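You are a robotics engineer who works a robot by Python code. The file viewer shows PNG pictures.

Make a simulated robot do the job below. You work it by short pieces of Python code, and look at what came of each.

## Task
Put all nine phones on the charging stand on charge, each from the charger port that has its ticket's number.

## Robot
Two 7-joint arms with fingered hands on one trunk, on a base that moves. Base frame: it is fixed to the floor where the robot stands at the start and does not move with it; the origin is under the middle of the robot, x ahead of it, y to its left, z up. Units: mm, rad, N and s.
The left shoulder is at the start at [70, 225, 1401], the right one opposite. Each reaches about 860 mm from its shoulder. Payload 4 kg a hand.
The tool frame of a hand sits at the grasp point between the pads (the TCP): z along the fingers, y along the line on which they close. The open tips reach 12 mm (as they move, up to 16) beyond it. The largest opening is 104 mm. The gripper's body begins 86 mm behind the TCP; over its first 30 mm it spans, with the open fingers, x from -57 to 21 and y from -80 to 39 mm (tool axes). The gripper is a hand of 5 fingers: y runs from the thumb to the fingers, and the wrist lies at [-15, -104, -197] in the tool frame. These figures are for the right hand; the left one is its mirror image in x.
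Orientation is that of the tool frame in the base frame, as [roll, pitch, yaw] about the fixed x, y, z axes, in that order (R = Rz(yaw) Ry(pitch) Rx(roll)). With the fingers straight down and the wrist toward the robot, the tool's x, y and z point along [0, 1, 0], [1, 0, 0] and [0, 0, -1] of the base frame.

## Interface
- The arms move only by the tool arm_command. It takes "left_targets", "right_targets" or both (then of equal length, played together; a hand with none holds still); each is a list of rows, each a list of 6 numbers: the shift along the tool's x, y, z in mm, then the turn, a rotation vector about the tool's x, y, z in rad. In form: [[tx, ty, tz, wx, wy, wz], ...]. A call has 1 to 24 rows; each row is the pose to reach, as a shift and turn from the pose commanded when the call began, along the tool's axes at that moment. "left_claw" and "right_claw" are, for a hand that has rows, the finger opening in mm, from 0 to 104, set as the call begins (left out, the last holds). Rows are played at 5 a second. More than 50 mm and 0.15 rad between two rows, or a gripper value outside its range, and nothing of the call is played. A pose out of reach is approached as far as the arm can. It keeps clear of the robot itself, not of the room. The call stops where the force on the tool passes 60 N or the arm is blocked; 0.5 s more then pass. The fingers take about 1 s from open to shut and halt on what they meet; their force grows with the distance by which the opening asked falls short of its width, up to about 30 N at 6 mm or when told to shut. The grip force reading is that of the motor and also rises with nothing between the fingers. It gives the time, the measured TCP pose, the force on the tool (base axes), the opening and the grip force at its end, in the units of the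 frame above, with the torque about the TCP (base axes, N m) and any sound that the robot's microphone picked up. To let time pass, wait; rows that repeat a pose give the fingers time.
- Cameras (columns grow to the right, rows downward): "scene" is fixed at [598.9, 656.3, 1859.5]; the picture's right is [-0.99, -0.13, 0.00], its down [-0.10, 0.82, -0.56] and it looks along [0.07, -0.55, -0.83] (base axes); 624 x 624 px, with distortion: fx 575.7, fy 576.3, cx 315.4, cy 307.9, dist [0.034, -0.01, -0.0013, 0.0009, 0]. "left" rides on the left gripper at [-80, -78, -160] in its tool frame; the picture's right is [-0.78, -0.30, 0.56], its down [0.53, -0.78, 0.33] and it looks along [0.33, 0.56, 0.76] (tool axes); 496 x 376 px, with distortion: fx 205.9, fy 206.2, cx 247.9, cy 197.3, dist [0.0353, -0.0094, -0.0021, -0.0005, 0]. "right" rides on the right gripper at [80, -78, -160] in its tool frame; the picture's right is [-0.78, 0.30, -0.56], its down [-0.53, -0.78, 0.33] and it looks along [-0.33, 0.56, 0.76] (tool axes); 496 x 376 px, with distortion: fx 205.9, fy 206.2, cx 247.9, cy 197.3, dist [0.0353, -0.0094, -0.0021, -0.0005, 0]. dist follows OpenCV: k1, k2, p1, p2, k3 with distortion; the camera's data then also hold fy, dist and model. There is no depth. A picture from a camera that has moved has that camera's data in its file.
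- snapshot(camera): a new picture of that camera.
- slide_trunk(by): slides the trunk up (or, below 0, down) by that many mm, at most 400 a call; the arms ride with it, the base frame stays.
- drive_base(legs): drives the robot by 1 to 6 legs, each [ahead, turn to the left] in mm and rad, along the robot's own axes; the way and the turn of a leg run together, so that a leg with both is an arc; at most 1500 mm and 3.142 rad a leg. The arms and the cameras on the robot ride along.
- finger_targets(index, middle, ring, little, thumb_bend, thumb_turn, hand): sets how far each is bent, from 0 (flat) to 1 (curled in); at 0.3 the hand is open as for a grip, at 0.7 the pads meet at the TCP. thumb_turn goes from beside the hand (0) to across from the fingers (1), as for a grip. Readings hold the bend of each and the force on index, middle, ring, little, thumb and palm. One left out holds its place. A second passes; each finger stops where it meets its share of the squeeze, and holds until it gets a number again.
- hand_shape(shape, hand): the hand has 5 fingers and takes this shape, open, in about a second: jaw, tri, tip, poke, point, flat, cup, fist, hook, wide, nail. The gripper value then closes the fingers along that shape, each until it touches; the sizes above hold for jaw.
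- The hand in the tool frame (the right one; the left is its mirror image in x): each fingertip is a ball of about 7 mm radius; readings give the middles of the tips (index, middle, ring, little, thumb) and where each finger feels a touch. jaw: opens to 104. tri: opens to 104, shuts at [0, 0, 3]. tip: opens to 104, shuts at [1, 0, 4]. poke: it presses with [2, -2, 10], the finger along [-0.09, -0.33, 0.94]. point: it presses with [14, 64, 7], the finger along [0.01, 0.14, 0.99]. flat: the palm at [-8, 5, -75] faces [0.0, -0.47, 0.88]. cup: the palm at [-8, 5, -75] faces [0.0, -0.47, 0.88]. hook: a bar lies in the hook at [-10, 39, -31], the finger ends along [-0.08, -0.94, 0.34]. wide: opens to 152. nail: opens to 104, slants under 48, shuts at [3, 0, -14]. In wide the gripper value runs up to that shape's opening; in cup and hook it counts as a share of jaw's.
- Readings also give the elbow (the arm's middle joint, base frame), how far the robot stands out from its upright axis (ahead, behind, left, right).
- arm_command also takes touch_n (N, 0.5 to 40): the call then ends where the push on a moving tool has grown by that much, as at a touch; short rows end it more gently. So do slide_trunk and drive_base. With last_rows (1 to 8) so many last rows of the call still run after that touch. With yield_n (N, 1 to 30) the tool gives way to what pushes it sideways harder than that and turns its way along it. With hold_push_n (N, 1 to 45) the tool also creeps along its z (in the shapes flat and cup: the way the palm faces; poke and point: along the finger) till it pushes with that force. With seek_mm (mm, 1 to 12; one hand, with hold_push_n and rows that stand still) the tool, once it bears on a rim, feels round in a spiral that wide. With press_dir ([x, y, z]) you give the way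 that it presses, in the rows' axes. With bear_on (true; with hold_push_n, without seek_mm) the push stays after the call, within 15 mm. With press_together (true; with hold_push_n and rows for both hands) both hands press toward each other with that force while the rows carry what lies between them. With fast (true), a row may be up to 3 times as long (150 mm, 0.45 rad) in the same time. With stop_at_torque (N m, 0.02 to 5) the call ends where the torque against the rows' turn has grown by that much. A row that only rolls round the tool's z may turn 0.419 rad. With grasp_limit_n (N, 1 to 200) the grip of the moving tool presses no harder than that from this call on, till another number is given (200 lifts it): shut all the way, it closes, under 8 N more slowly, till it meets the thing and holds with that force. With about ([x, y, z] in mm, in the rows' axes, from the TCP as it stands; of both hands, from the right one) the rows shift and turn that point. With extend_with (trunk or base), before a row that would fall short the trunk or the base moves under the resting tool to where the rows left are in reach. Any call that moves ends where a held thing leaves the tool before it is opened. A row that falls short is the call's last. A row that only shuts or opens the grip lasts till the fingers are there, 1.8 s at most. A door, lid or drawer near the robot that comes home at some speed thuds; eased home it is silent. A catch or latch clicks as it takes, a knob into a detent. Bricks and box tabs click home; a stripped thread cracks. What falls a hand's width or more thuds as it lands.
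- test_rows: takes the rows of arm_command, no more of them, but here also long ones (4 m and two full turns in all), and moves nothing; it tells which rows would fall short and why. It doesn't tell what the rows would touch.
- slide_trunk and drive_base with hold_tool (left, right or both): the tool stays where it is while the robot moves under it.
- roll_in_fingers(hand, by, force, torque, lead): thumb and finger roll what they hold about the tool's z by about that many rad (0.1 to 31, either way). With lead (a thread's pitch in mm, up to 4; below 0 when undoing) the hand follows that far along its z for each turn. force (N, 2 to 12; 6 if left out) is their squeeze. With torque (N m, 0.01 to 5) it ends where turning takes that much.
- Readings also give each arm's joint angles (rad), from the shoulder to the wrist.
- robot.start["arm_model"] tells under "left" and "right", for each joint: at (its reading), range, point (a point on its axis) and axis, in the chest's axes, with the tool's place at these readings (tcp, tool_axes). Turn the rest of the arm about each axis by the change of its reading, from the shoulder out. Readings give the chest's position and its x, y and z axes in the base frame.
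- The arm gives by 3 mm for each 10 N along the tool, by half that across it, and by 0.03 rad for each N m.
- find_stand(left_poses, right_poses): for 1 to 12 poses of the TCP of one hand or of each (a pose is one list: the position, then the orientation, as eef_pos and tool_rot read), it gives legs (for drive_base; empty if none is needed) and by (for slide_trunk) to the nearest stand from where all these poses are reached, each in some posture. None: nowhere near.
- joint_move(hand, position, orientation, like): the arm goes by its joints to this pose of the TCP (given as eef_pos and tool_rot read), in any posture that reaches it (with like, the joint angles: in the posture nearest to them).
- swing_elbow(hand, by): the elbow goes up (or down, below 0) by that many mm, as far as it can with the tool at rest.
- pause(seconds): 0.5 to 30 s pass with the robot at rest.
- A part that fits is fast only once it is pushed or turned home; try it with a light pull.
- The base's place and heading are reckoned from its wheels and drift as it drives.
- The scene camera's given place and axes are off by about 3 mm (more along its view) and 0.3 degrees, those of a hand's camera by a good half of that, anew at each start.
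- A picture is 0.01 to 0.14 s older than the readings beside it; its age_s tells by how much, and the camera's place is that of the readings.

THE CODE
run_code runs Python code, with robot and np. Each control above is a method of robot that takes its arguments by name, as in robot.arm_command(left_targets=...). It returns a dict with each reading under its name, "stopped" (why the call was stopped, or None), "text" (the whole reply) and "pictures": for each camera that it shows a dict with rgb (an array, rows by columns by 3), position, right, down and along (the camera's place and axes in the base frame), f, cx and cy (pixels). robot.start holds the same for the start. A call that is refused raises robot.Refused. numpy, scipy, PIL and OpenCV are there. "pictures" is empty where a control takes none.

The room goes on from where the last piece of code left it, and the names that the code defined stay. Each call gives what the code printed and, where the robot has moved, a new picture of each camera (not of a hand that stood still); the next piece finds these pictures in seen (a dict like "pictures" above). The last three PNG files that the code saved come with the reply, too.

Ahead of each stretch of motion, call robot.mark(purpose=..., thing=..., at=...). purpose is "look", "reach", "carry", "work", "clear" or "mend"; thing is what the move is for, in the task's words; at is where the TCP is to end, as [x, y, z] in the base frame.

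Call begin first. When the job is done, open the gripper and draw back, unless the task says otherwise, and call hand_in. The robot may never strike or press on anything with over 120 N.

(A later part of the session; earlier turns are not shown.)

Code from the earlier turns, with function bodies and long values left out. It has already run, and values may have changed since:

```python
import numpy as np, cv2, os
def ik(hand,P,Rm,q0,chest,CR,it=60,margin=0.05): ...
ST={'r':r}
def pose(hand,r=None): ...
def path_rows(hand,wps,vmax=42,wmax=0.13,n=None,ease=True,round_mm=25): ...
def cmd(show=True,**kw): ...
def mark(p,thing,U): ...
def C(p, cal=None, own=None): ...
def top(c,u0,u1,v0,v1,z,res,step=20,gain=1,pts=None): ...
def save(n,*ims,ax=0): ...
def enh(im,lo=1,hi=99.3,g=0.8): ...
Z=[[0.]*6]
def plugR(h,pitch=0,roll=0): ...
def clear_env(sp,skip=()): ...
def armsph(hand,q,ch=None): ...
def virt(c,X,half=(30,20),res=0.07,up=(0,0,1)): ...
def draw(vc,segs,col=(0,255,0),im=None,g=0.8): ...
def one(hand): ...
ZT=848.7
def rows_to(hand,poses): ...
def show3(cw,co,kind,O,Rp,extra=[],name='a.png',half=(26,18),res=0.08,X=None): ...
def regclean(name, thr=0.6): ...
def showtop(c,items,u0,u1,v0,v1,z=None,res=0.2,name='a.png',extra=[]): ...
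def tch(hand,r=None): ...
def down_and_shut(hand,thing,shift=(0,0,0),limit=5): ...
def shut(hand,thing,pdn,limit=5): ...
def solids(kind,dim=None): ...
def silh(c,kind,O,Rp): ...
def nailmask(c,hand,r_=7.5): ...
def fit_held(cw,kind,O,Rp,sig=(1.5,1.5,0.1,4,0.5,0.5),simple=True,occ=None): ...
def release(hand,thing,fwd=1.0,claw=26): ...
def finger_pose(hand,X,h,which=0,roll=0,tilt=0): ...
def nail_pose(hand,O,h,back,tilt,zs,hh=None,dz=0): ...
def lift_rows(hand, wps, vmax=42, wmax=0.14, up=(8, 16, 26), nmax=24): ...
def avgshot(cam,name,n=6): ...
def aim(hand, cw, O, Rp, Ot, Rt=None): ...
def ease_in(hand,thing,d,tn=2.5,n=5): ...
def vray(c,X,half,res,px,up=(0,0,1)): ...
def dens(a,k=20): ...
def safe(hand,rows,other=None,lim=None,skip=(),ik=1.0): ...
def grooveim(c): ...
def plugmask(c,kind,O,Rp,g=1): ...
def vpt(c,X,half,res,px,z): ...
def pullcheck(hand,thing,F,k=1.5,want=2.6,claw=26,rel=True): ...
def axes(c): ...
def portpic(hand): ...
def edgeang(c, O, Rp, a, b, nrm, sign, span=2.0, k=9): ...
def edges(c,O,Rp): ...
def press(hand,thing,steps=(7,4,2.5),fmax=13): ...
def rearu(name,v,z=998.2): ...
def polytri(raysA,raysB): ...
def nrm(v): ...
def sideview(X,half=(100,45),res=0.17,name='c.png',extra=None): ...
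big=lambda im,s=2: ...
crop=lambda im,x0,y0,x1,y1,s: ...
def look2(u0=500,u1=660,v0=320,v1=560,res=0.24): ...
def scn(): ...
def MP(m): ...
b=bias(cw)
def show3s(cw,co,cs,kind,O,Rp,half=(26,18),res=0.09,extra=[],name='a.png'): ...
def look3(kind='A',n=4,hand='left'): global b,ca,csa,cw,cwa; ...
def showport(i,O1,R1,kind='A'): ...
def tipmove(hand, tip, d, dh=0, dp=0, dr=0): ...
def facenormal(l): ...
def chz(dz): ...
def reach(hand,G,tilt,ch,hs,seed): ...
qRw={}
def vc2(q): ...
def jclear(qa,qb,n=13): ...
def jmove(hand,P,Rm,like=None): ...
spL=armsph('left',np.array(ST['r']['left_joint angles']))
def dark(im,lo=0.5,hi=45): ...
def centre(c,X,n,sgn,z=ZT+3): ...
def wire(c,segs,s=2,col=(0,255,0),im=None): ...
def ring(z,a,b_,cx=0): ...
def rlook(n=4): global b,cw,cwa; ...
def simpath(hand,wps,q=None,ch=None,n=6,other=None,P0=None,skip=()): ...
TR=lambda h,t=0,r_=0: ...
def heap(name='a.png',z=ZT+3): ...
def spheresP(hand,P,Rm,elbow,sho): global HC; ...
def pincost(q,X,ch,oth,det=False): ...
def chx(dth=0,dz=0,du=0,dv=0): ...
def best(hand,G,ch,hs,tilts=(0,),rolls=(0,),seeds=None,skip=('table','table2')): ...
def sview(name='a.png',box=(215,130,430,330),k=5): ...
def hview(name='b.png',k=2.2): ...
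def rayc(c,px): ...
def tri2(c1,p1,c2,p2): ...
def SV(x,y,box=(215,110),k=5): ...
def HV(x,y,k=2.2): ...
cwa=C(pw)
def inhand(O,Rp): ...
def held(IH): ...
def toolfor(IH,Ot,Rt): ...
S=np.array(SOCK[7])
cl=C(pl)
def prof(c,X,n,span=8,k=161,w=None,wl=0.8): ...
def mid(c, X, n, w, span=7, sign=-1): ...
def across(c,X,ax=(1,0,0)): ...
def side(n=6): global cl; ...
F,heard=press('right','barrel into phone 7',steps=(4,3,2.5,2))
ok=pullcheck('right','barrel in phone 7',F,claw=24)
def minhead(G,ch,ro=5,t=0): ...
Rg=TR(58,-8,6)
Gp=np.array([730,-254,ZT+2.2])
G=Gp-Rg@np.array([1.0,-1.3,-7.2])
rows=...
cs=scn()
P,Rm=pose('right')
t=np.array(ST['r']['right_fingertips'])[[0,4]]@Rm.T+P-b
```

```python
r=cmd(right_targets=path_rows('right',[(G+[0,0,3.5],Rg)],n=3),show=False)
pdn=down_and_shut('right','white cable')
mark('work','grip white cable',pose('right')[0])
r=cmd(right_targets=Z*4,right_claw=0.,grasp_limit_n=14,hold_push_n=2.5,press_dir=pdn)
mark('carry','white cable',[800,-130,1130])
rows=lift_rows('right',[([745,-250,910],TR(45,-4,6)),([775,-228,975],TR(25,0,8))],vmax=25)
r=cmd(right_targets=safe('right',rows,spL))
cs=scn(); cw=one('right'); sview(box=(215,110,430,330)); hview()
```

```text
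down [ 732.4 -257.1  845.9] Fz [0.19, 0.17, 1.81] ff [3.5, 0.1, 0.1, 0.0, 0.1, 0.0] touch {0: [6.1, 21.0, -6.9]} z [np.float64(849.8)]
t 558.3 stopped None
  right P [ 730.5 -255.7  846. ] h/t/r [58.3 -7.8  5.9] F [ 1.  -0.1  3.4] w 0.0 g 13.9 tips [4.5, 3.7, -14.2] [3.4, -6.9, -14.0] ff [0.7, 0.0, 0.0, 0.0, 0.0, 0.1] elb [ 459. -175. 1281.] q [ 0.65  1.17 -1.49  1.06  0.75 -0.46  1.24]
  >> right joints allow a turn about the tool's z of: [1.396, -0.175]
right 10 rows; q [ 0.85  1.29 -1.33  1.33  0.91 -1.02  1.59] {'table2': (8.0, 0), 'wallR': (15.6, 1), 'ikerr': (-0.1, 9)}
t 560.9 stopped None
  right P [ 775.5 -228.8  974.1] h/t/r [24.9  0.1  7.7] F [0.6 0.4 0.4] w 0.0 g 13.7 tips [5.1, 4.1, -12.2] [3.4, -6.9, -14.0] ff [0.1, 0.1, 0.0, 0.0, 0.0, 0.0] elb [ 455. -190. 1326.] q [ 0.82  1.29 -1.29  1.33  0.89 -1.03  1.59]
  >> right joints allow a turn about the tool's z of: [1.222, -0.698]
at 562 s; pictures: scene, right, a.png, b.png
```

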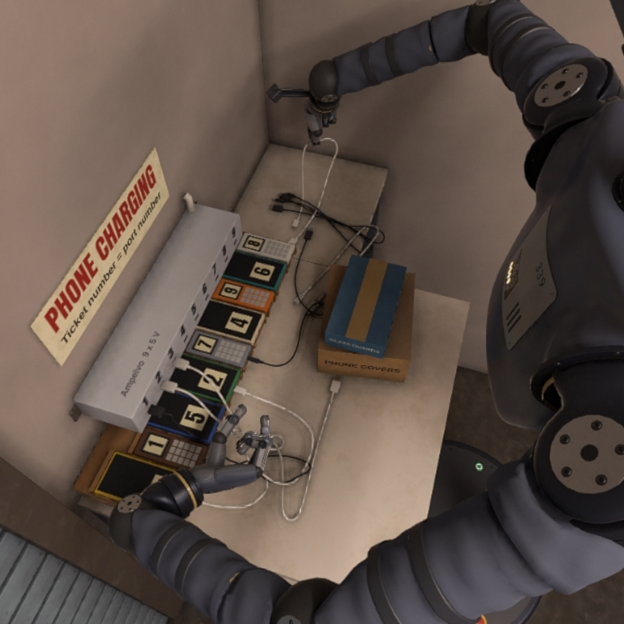

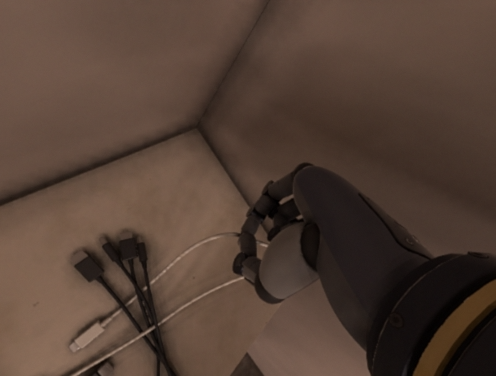

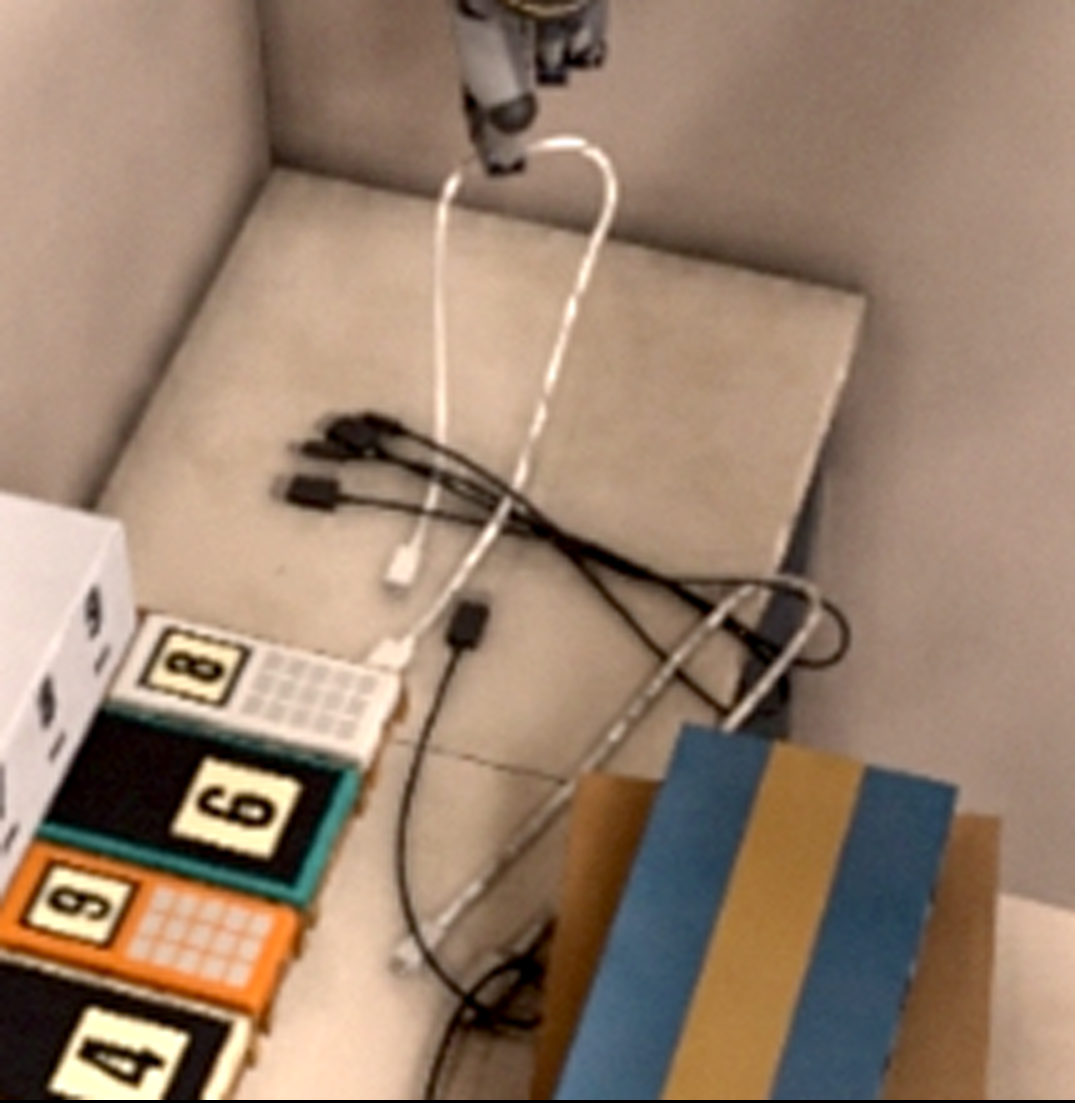

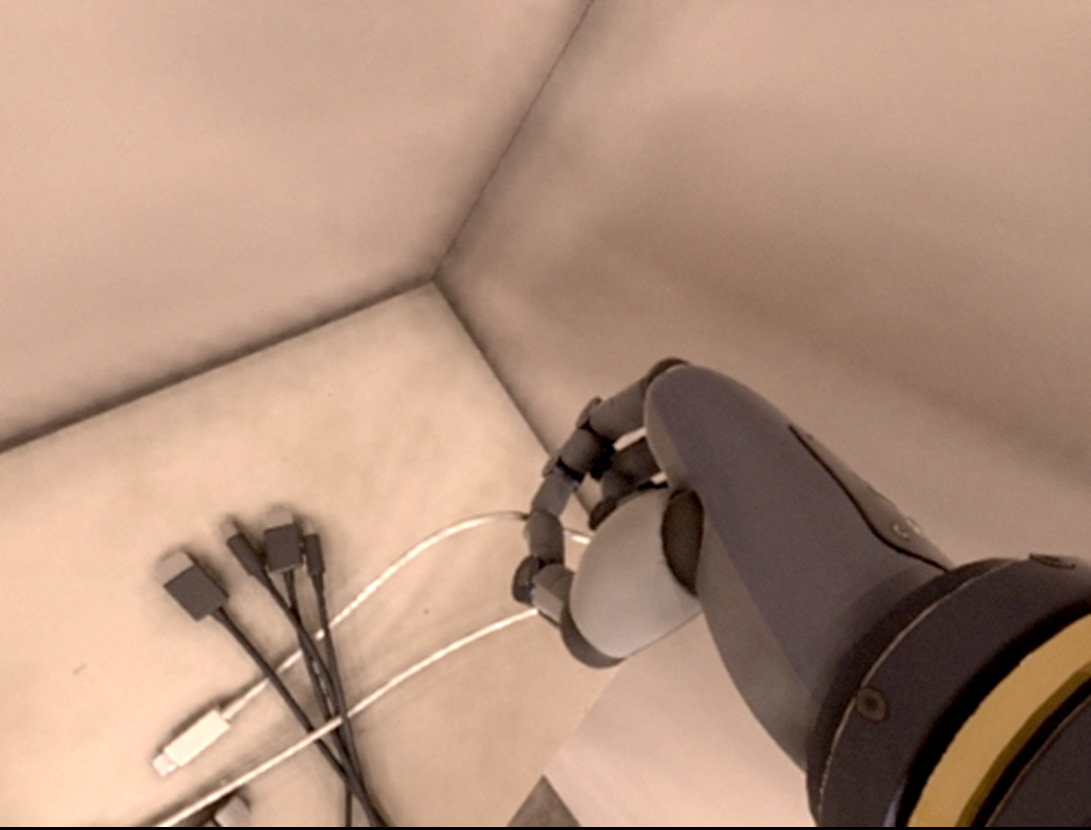

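```python
rows=path_rows('right',[([810,-212,1020],TR(15,0,8)),([830,-195,1060],TR(8,0,8))],vmax=22)
r=cmd(right_targets=safe('right',rows,spL))
cs=scn(); cw=one('right'); sview(box=(215,90,430,290)); hview()
```

```text
right 7 rows; q [ 1.05  1.15 -1.21  1.25  0.9  -1.45  1.72] {'wall': (1.2, 6), 'wallR': (42.3, 0), 'ikerr': (-0.2, 0)}
Traceback (most recent call last):
  File "code303", line 2, in <module>
    r=cmd(right_targets=safe('right',rows,spL))
                        ~~~~^^^^^^^^^^^^^^^^^^
  File "code118", line 4, in safe
    if bad: raise Exception('unsafe '+str(bad))
            ^^^^^^^^^^^^^^^^^^^^^^^^^^^^^^^^^^^
Exception: unsafe {'wall': (1.2, 6)}
at 562 s; pictures: none, as the robot has not moved
```

```python
rows=path_rows('right',[([800,-212,1020],TR(18,2,8)),([815,-195,1060],TR(15,5,8))],vmax=22)
r=cmd(right_targets=safe('right',rows,spL))
cs=scn(); cw=one('right'); sview(box=(215,90,430,290)); hview()
```

```text
right 7 rows; q [ 0.97  1.28 -1.2   1.42  0.91 -1.3   1.74] {'wall': (39.6, 6), 'wallR': (42.0, 0), 'ikerr': (-0.2, 5)}
t 566.3 stopped None
  right P [ 814.5 -195.4 1059.3] h/t/r [15.1  4.7  8.3] F [-0.5  1.1  0.6] w 0.0 g 14.2 tips [5.1, 4.1, -12.2] [3.4, -6.9, -14.0] ff [0.0, 0.1, 0.1, 0.1, 0.0, 0.1] elb [ 469. -187. 1343.] q [ 0.98  1.28 -1.22  1.41  0.92 -1.29  1.73]
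  >> right joints allow a turn about the tool's z of: [1.396, -1.047]
at 567 s; pictures: scene, right, a.png, b.png
```

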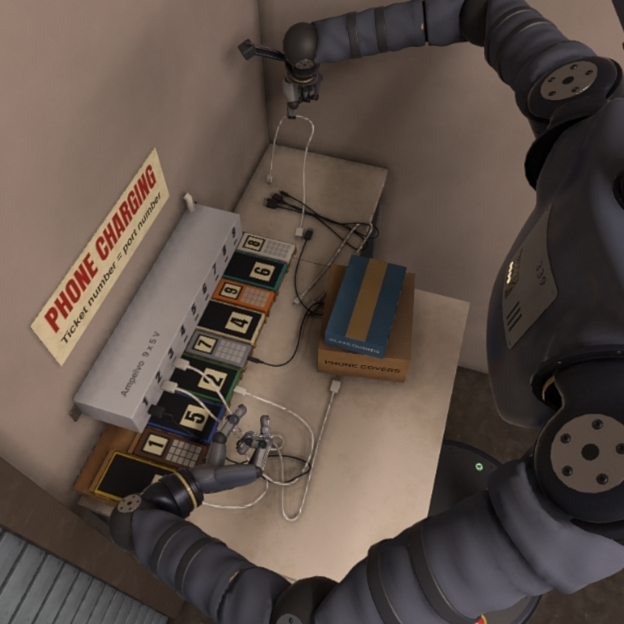

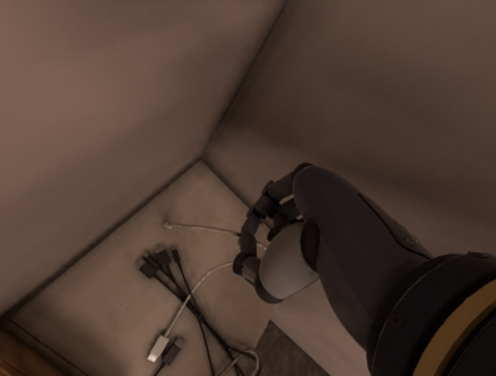

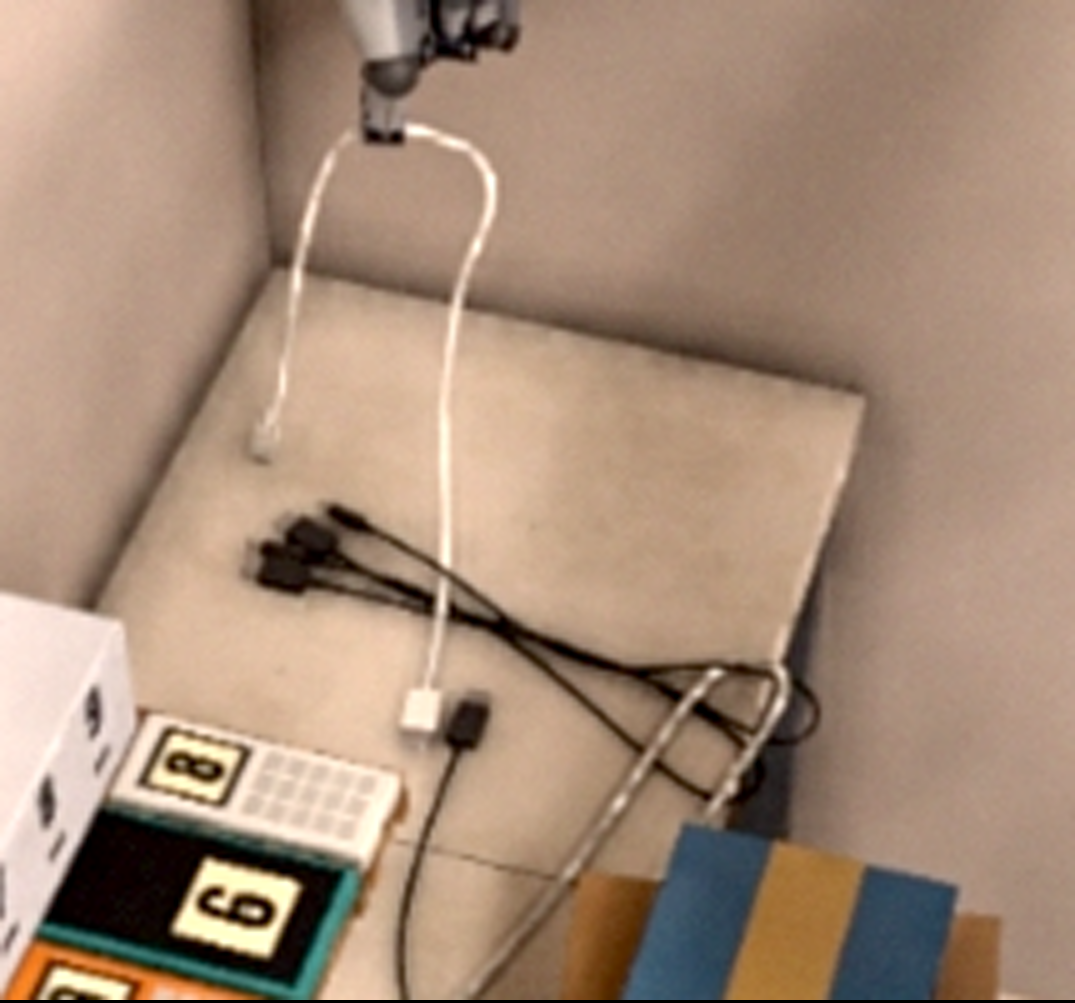

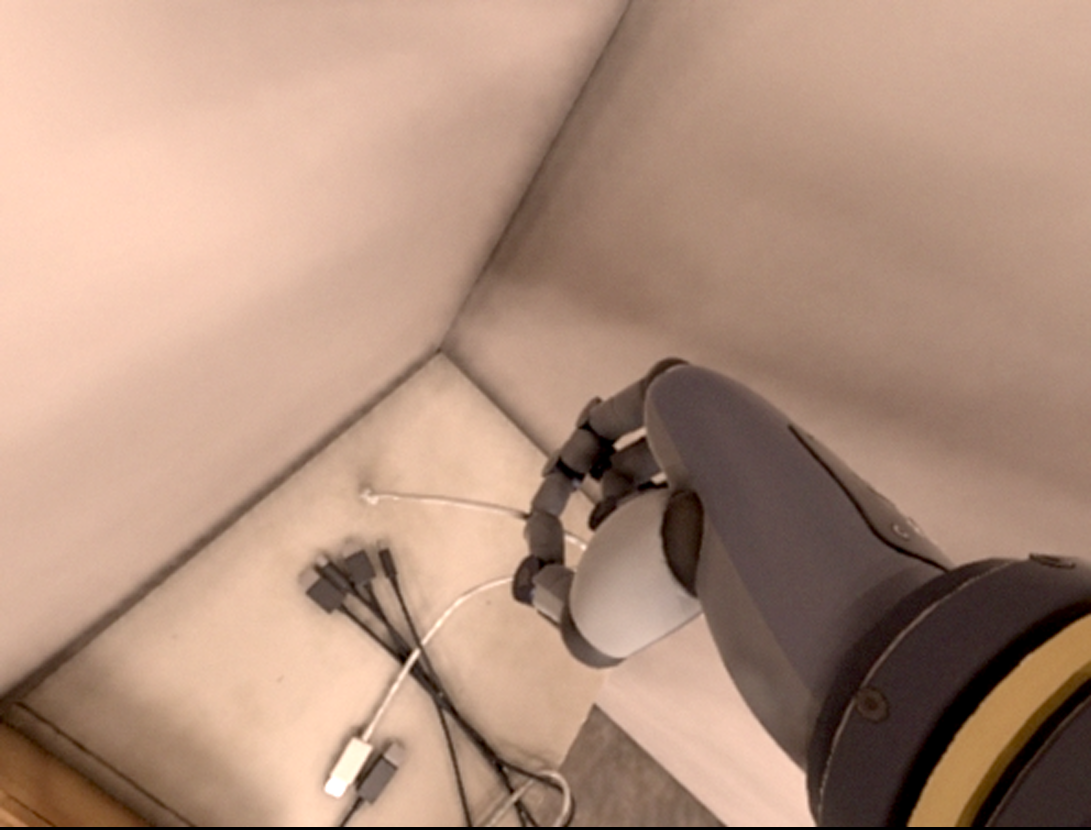

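```python
rows=path_rows('right',[([822,-195,1120],TR(15,8,8)),([825,-190,1185],TR(15,10,10))],vmax=22)
r=cmd(right_targets=safe('right',rows,spL))
cs=scn(); cw=one('right'); sview(box=(215,40,430,270),k=4.5); hview()
```

```text
right 8 rows; q [ 1.16  1.36 -1.11  1.52  1.01 -1.49  1.65] {'wall': (39.6, 0), 'ikerr': (-0.1, 0)}
t 568.8 stopped None
  right P [ 826.6 -189.2 1185.3] h/t/r [14.9 10.2  9.6] F [-0.1  0.5 -0.1] w 0.0 g 14.1 tips [5.1, 4.1, -12.2] [3.4, -6.9, -14.0] ff [0.0, 0.1, 0.1, 0.1, 0.1, 0.0] elb [ 457. -197. 1372.] q [ 1.14  1.35 -1.07  1.52  0.99 -1.5   1.66]
  >> right joints allow a turn about the tool's z of: [1.571, -2.618]
at 570 s; pictures: scene, right, a.png, b.png
```

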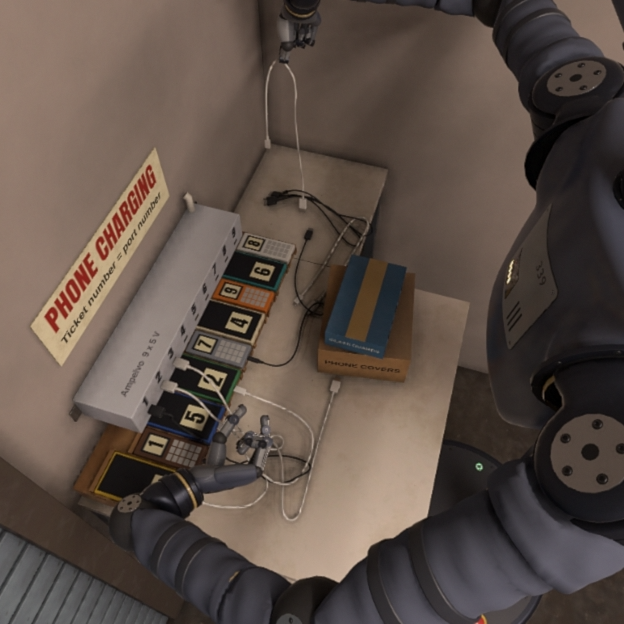

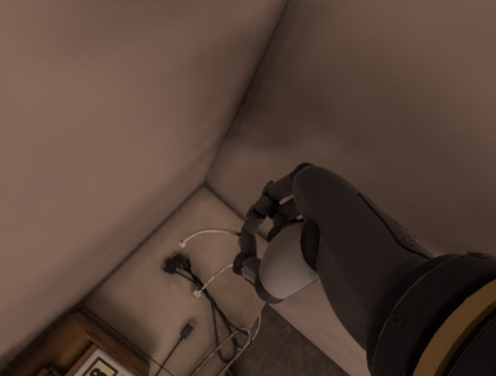

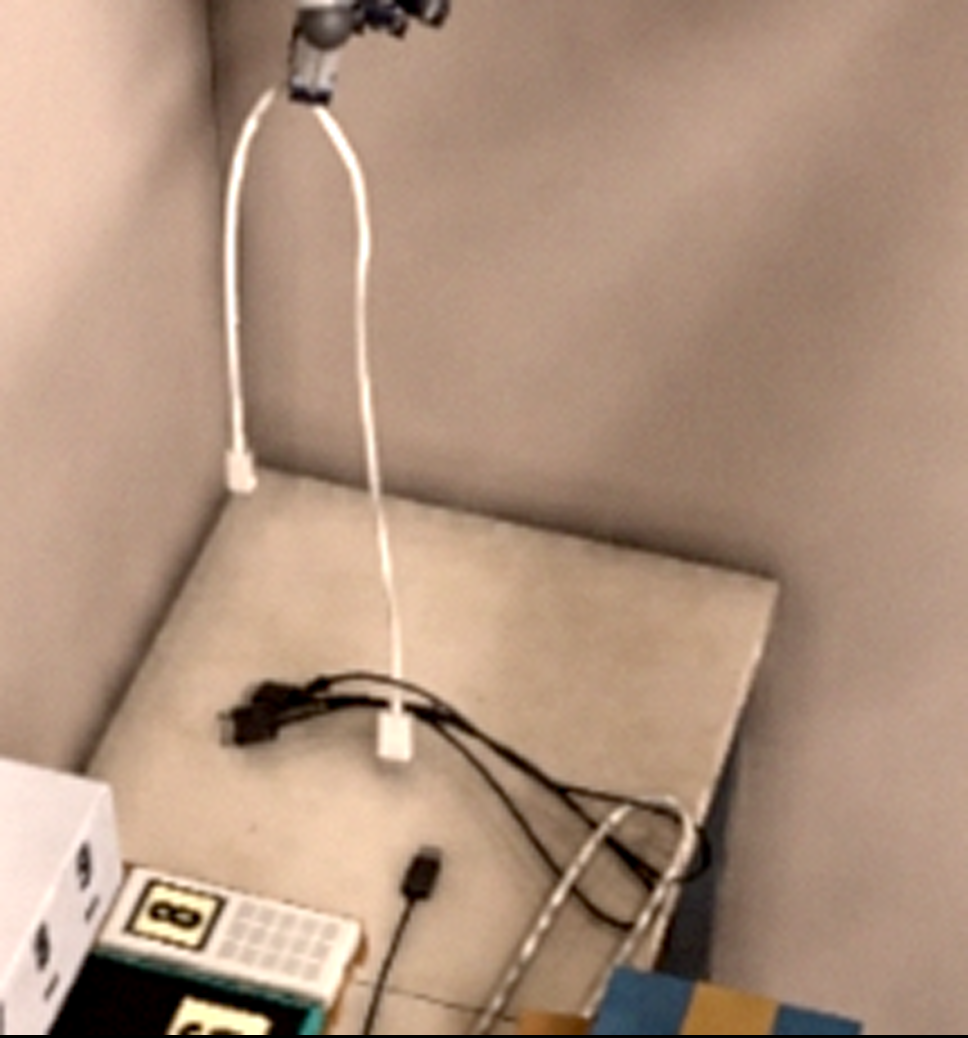

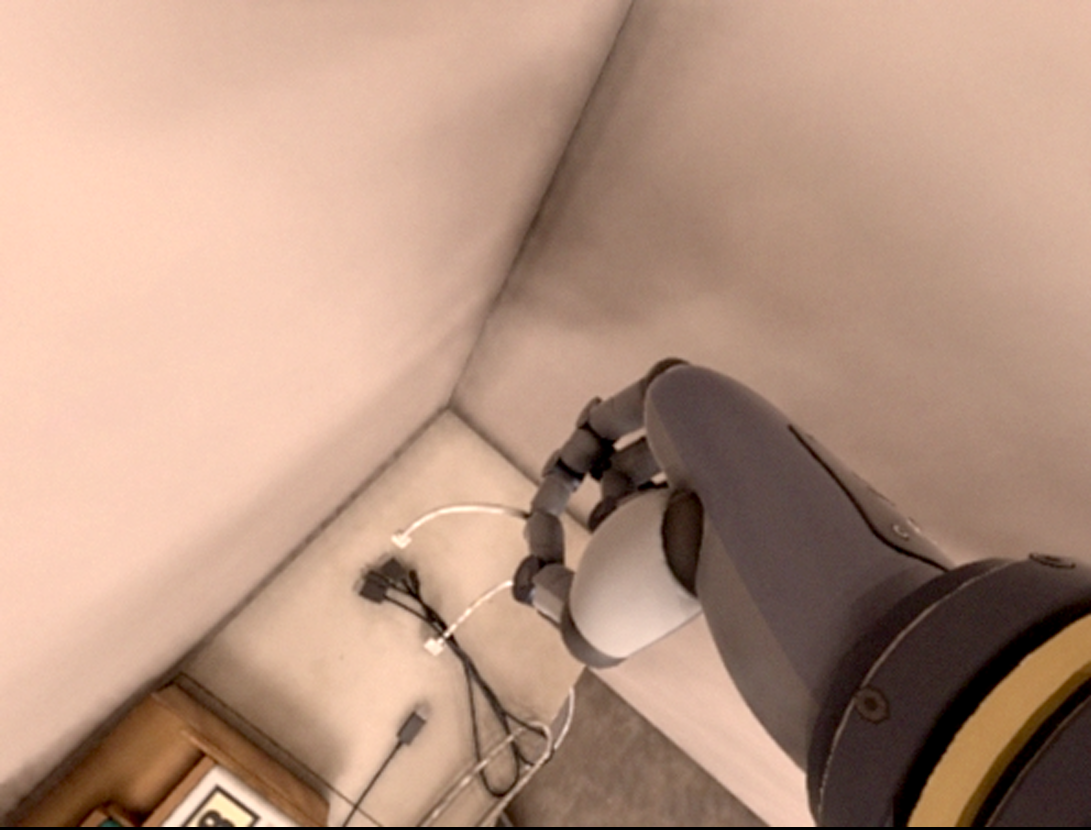

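```python
print('A',tri2(cs,SV(394,735,(215,40),4.5),cw,HV(433,645)))
print('C',tri2(cs,SV(240,470,(215,40),4.5),cw,HV(400,540)))
X,_=tri2(cs,SV(394,735,(215,40),4.5),cw,HV(433,645))
pw=avgshot('right','Rw',5); cwa=C(pw)
ps=avgshot('scene','Sa',5); ps['pre']=True; csa=C(ps); side()
a=draw(virt(cwa,X,(70,50),0.2,up=(1,0,0)),[]); b_=draw(virt(csa,X,(70,50),0.2,up=(0,0,1)),[]); save('a.png',a,b_,ax=1)
save('c.png',draw(virt(cl,X,(170,120),0.5,up=(0,0,1)),[]))
```

```text
A (array([ 771.3, -126.5,  879.7]), np.float64(0.6))
C (array([ 863.3, -167.8,  993.7]), np.float64(0.6))
at 570 s; pictures: a.png, c.png
```

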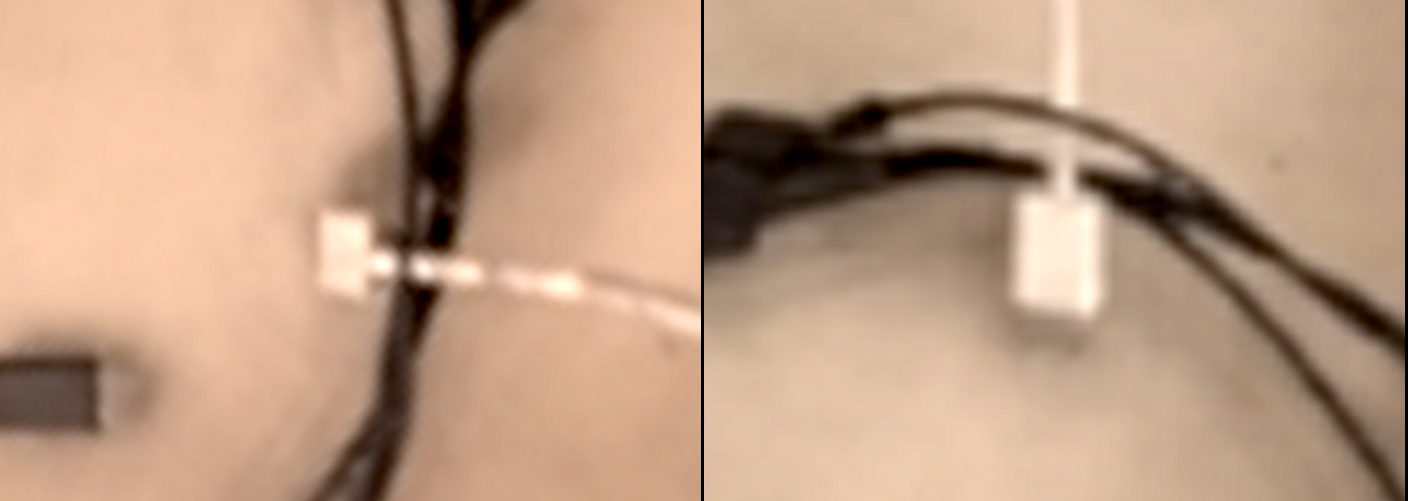

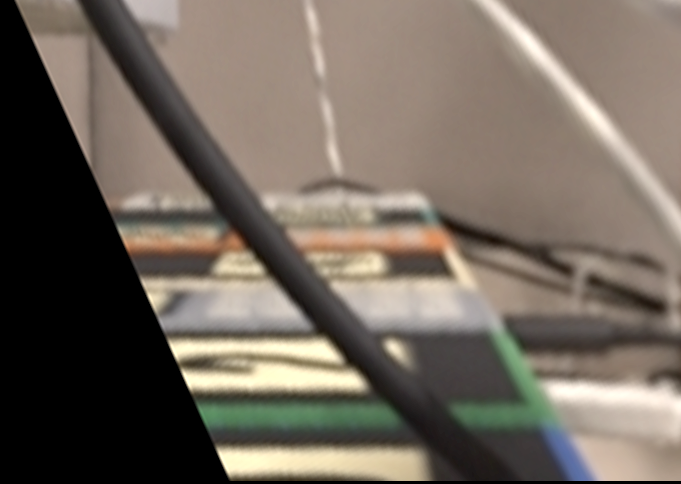

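```python
rows=path_rows('right',[([838,-125,1195],TR(25,10,10)),([845,-70,1205],TR(32,10,12))],vmax=24)
r=cmd(right_targets=safe('right',rows,spL))
cs=scn(); cw=one('right'); sview(box=(200,40,415,270),k=4.5); hview()
```

```text
right 7 rows; q [ 1.2   1.22 -1.06  1.65  1.02 -1.57  1.57] {'wall': (39.2, 6), 'ikerr': (-0.1, 0)}
t 571.5 stopped None
  right P [ 845.   -69.3 1205.5] h/t/r [32.1 10.  12.5] F [-0.4  0.2 -1.4] w 0.0 g 14.2 tips [5.1, 4.1, -12.2] [3.4, -6.9, -14.0] ff [0.1, 0.0, 0.1, 0.0, 0.0, 0.1] elb [ 495. -179. 1368.] q [ 1.21  1.22 -1.07  1.64  1.03 -1.57  1.57]
  >> right joints allow a turn about the tool's z of: [1.745, -2.793]
R220 own [-0.05 -0.24  0.11  0.31  0.03  0.21] rms px 0.05
at 572 s; pictures: scene, right, a.png, b.png
```

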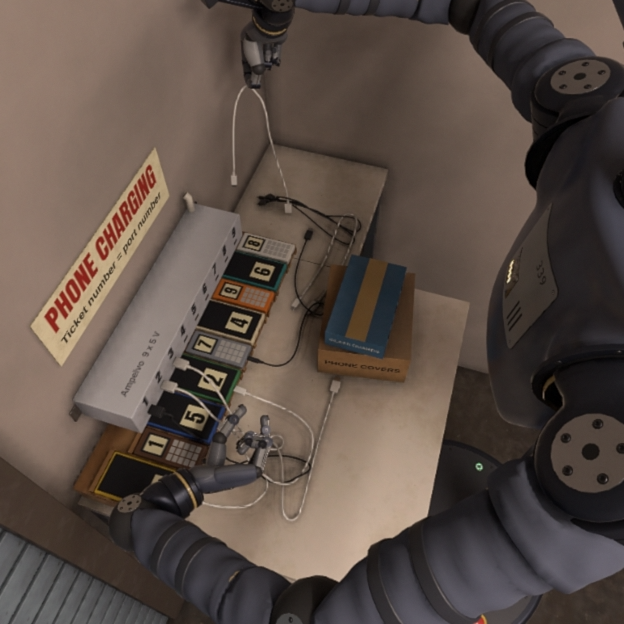

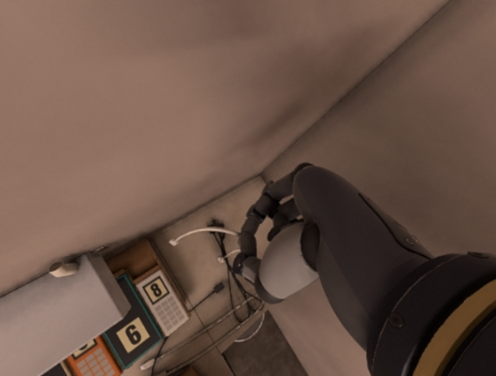

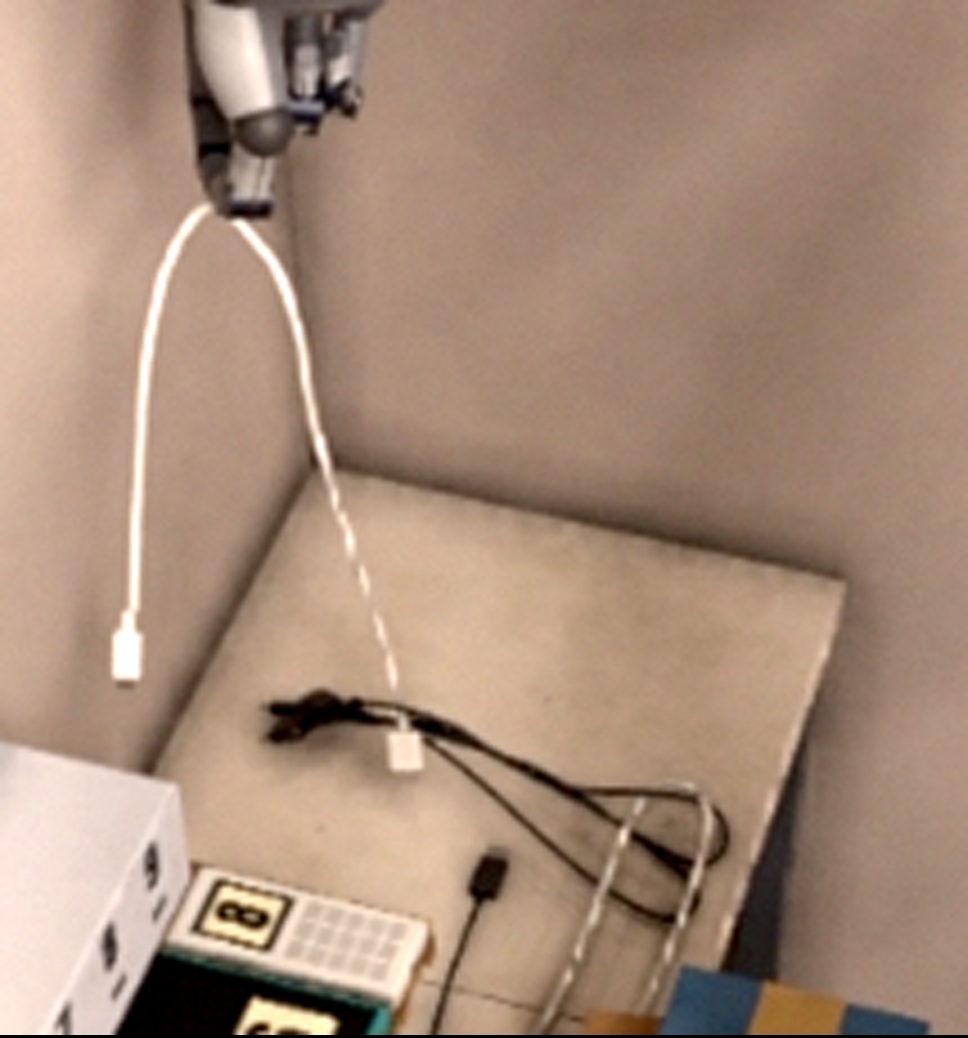

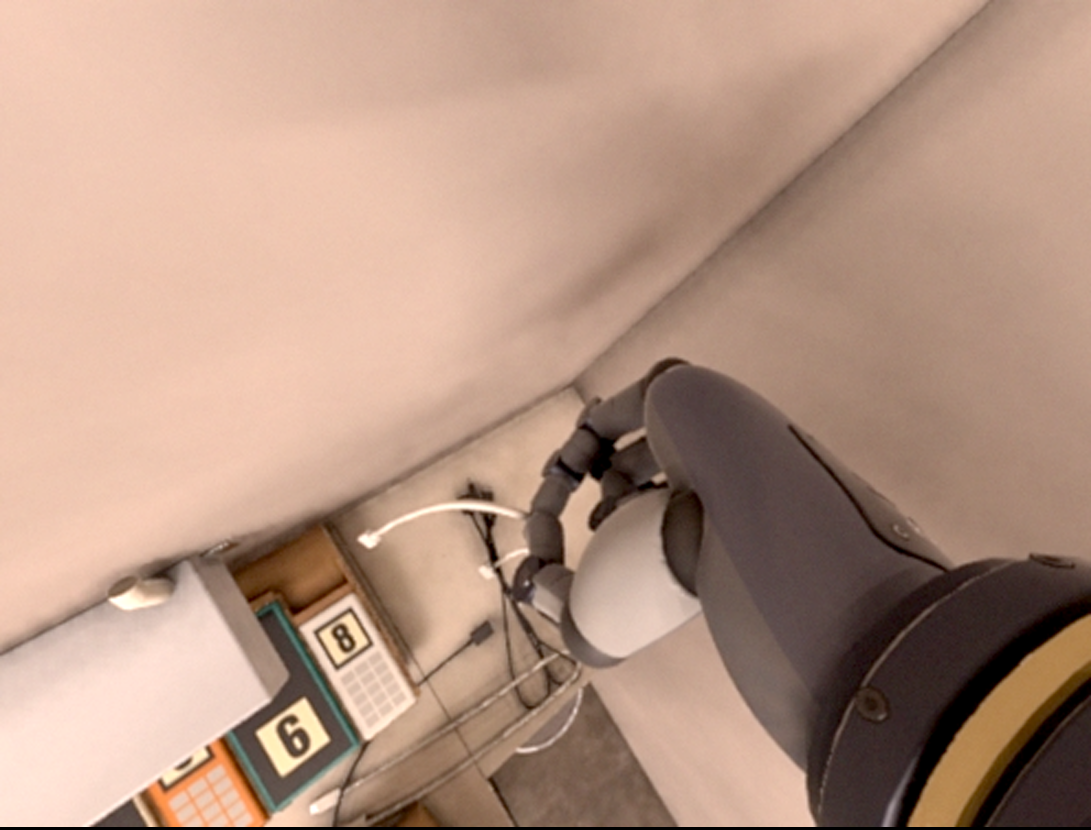

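```python
X,e=tri2(cs,SV(405,748,(200,40),4.5),cw,HV(486,571)); print(X,e)
pw=avgshot('right','Rw',6); cwa=C(pw)
ps=avgshot('scene','Sa',6); ps['pre']=True; csa=C(ps); side()
X2=X+[25,-10,0]
a=draw(virt(cwa,X2,(70,50),0.2,up=(0,1,0)),[]); b_=draw(virt(csa,X2,(70,50),0.2,up=(0,0,1)),[]); save('a.png',a,b_,ax=1)
save('c.png',draw(virt(cl,X,(170,120),0.5,up=(0,0,1)),[]))
```

```text
[792.5 -94.5 894.2] 4.5
at 574 s; pictures: a.png, c.png
```

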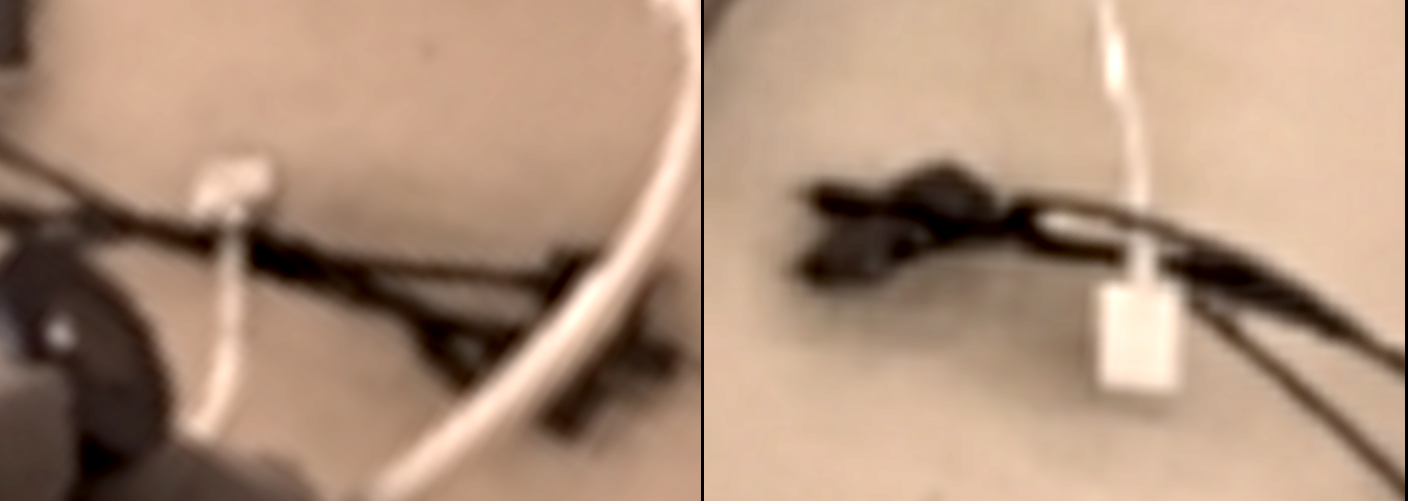

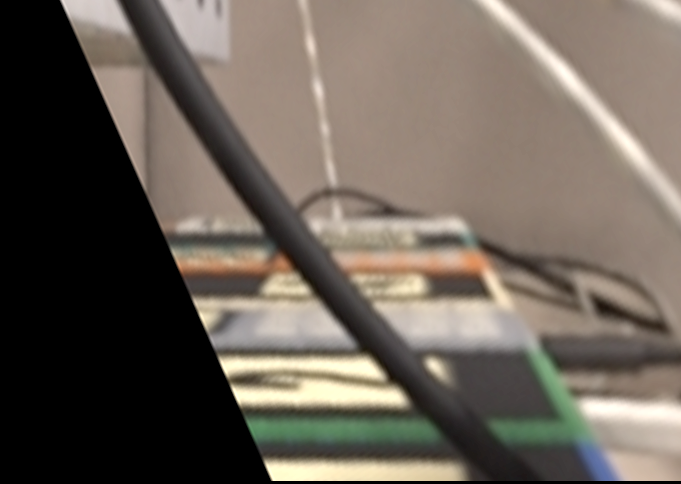

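```python
rows=rows_to('right',[([842,-85,1240],TR(32,10,12)),([838,-105,1280],TR(32,10,12)),([838,-105,1280],TR(32,10,12))])
r=cmd(right_targets=safe('right',rows,spL))
cs=scn(); cw=one('right'); sview(box=(200,20,415,270),k=4.2); hview()
```

```text
right 3 rows; q [ 1.35  1.25 -1.01  1.58  1.08 -1.69  1.42] {'wall': (42.2, 0), 'ikerr': (-0.1, 1)}
t 575.0 stopped None
  right P [ 837.9 -104.9 1279.9] h/t/r [31.9  9.8 11.8] F [ 0.1  0.1 -0.3] w 0.0 g 13.3 tips [5.1, 4.1, -12.2] [3.4, -6.9, -14.0] ff [0.1, 0.0, 0.0, 0.0, 0.0, 0.0] elb [ 490. -183. 1385.] q [ 1.33  1.25 -0.99  1.59  1.07 -1.7   1.42]
  >> right joints allow a turn about the tool's z of: [1.571, -2.618]
R222 own [ 0.19 -0.35  0.3   0.62  0.48  0.17] rms px 0.06
at 576 s; pictures: scene, right, a.png, b.png
```

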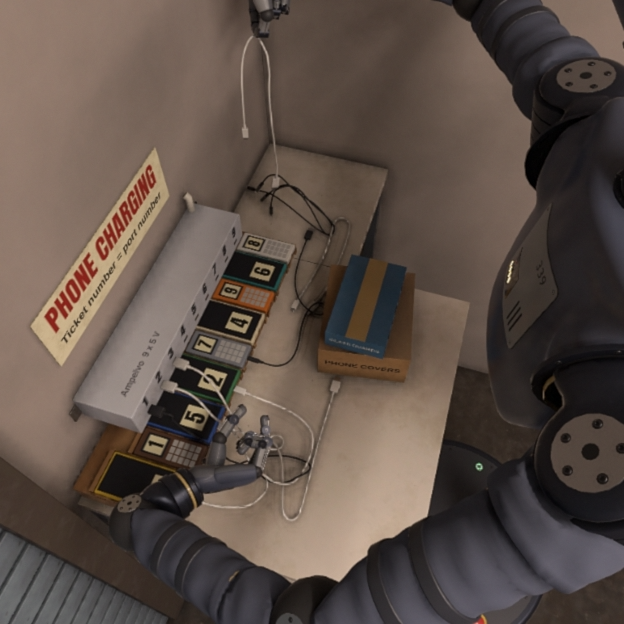

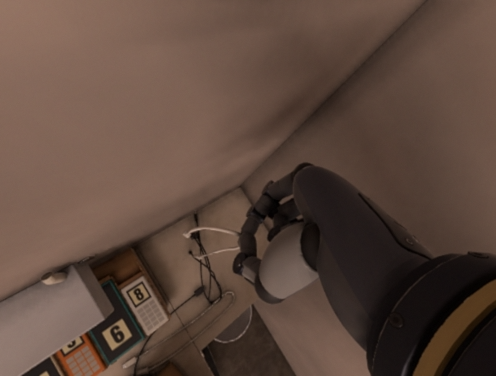

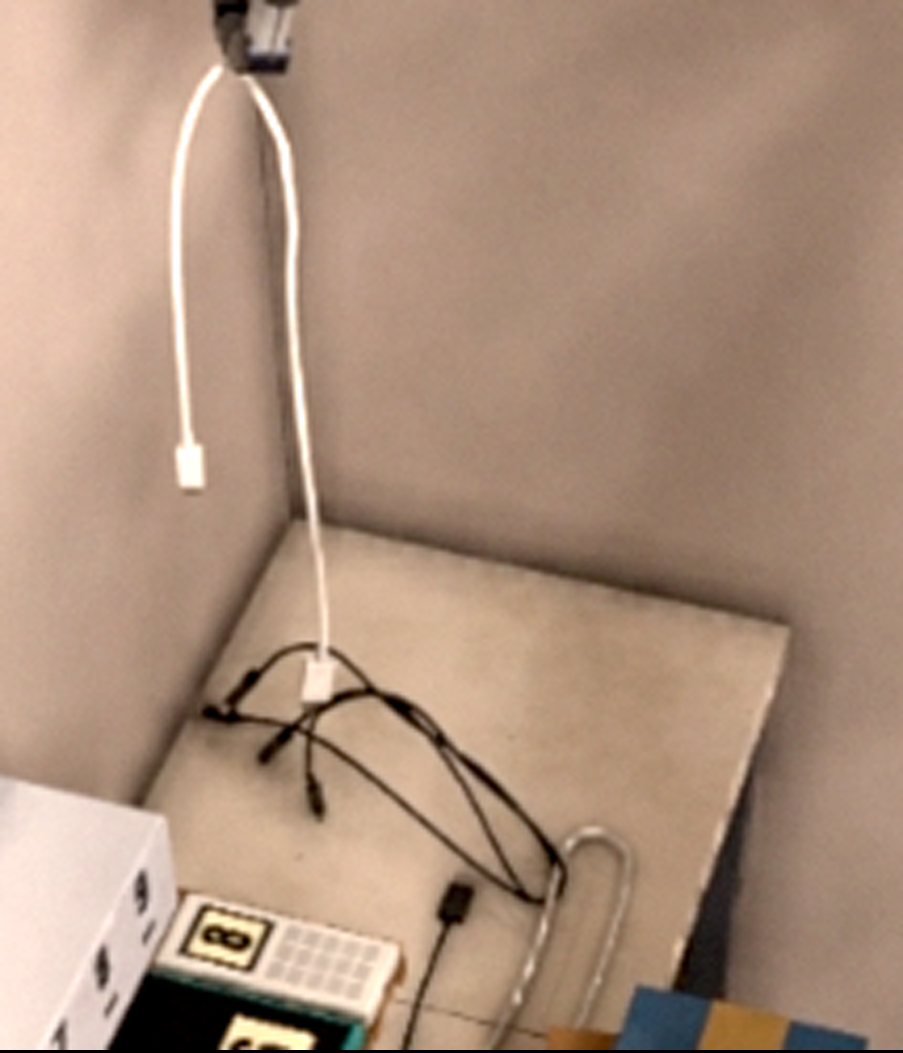

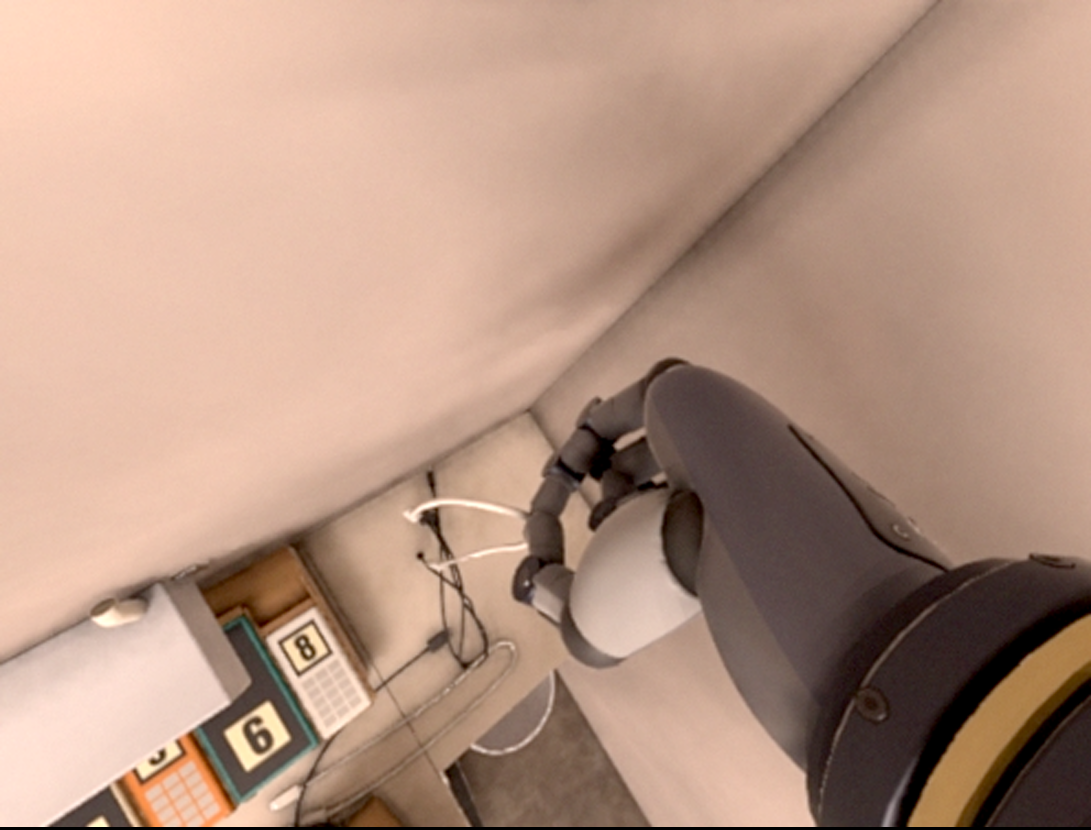

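```python
pw=avgshot('right','Rw',4); cwa=C(pw)
cs=scn(); cw=one('right'); side()
sview(box=(225,140,385,270),k=6.5)
X=np.array([810,-105,930.])
save('b.png',draw(virt(cwa,X,(130,90),0.27,up=(0,1,0)),[]))
save('c.png',draw(virt(cl,X,(170,120),0.5,up=(0,0,1)),[]))
```

```text
R224 own [ 0.18 -0.32  0.28  0.57  0.45  0.15] rms px 0.06
at 578 s; pictures: a.png, b.png, c.png
```

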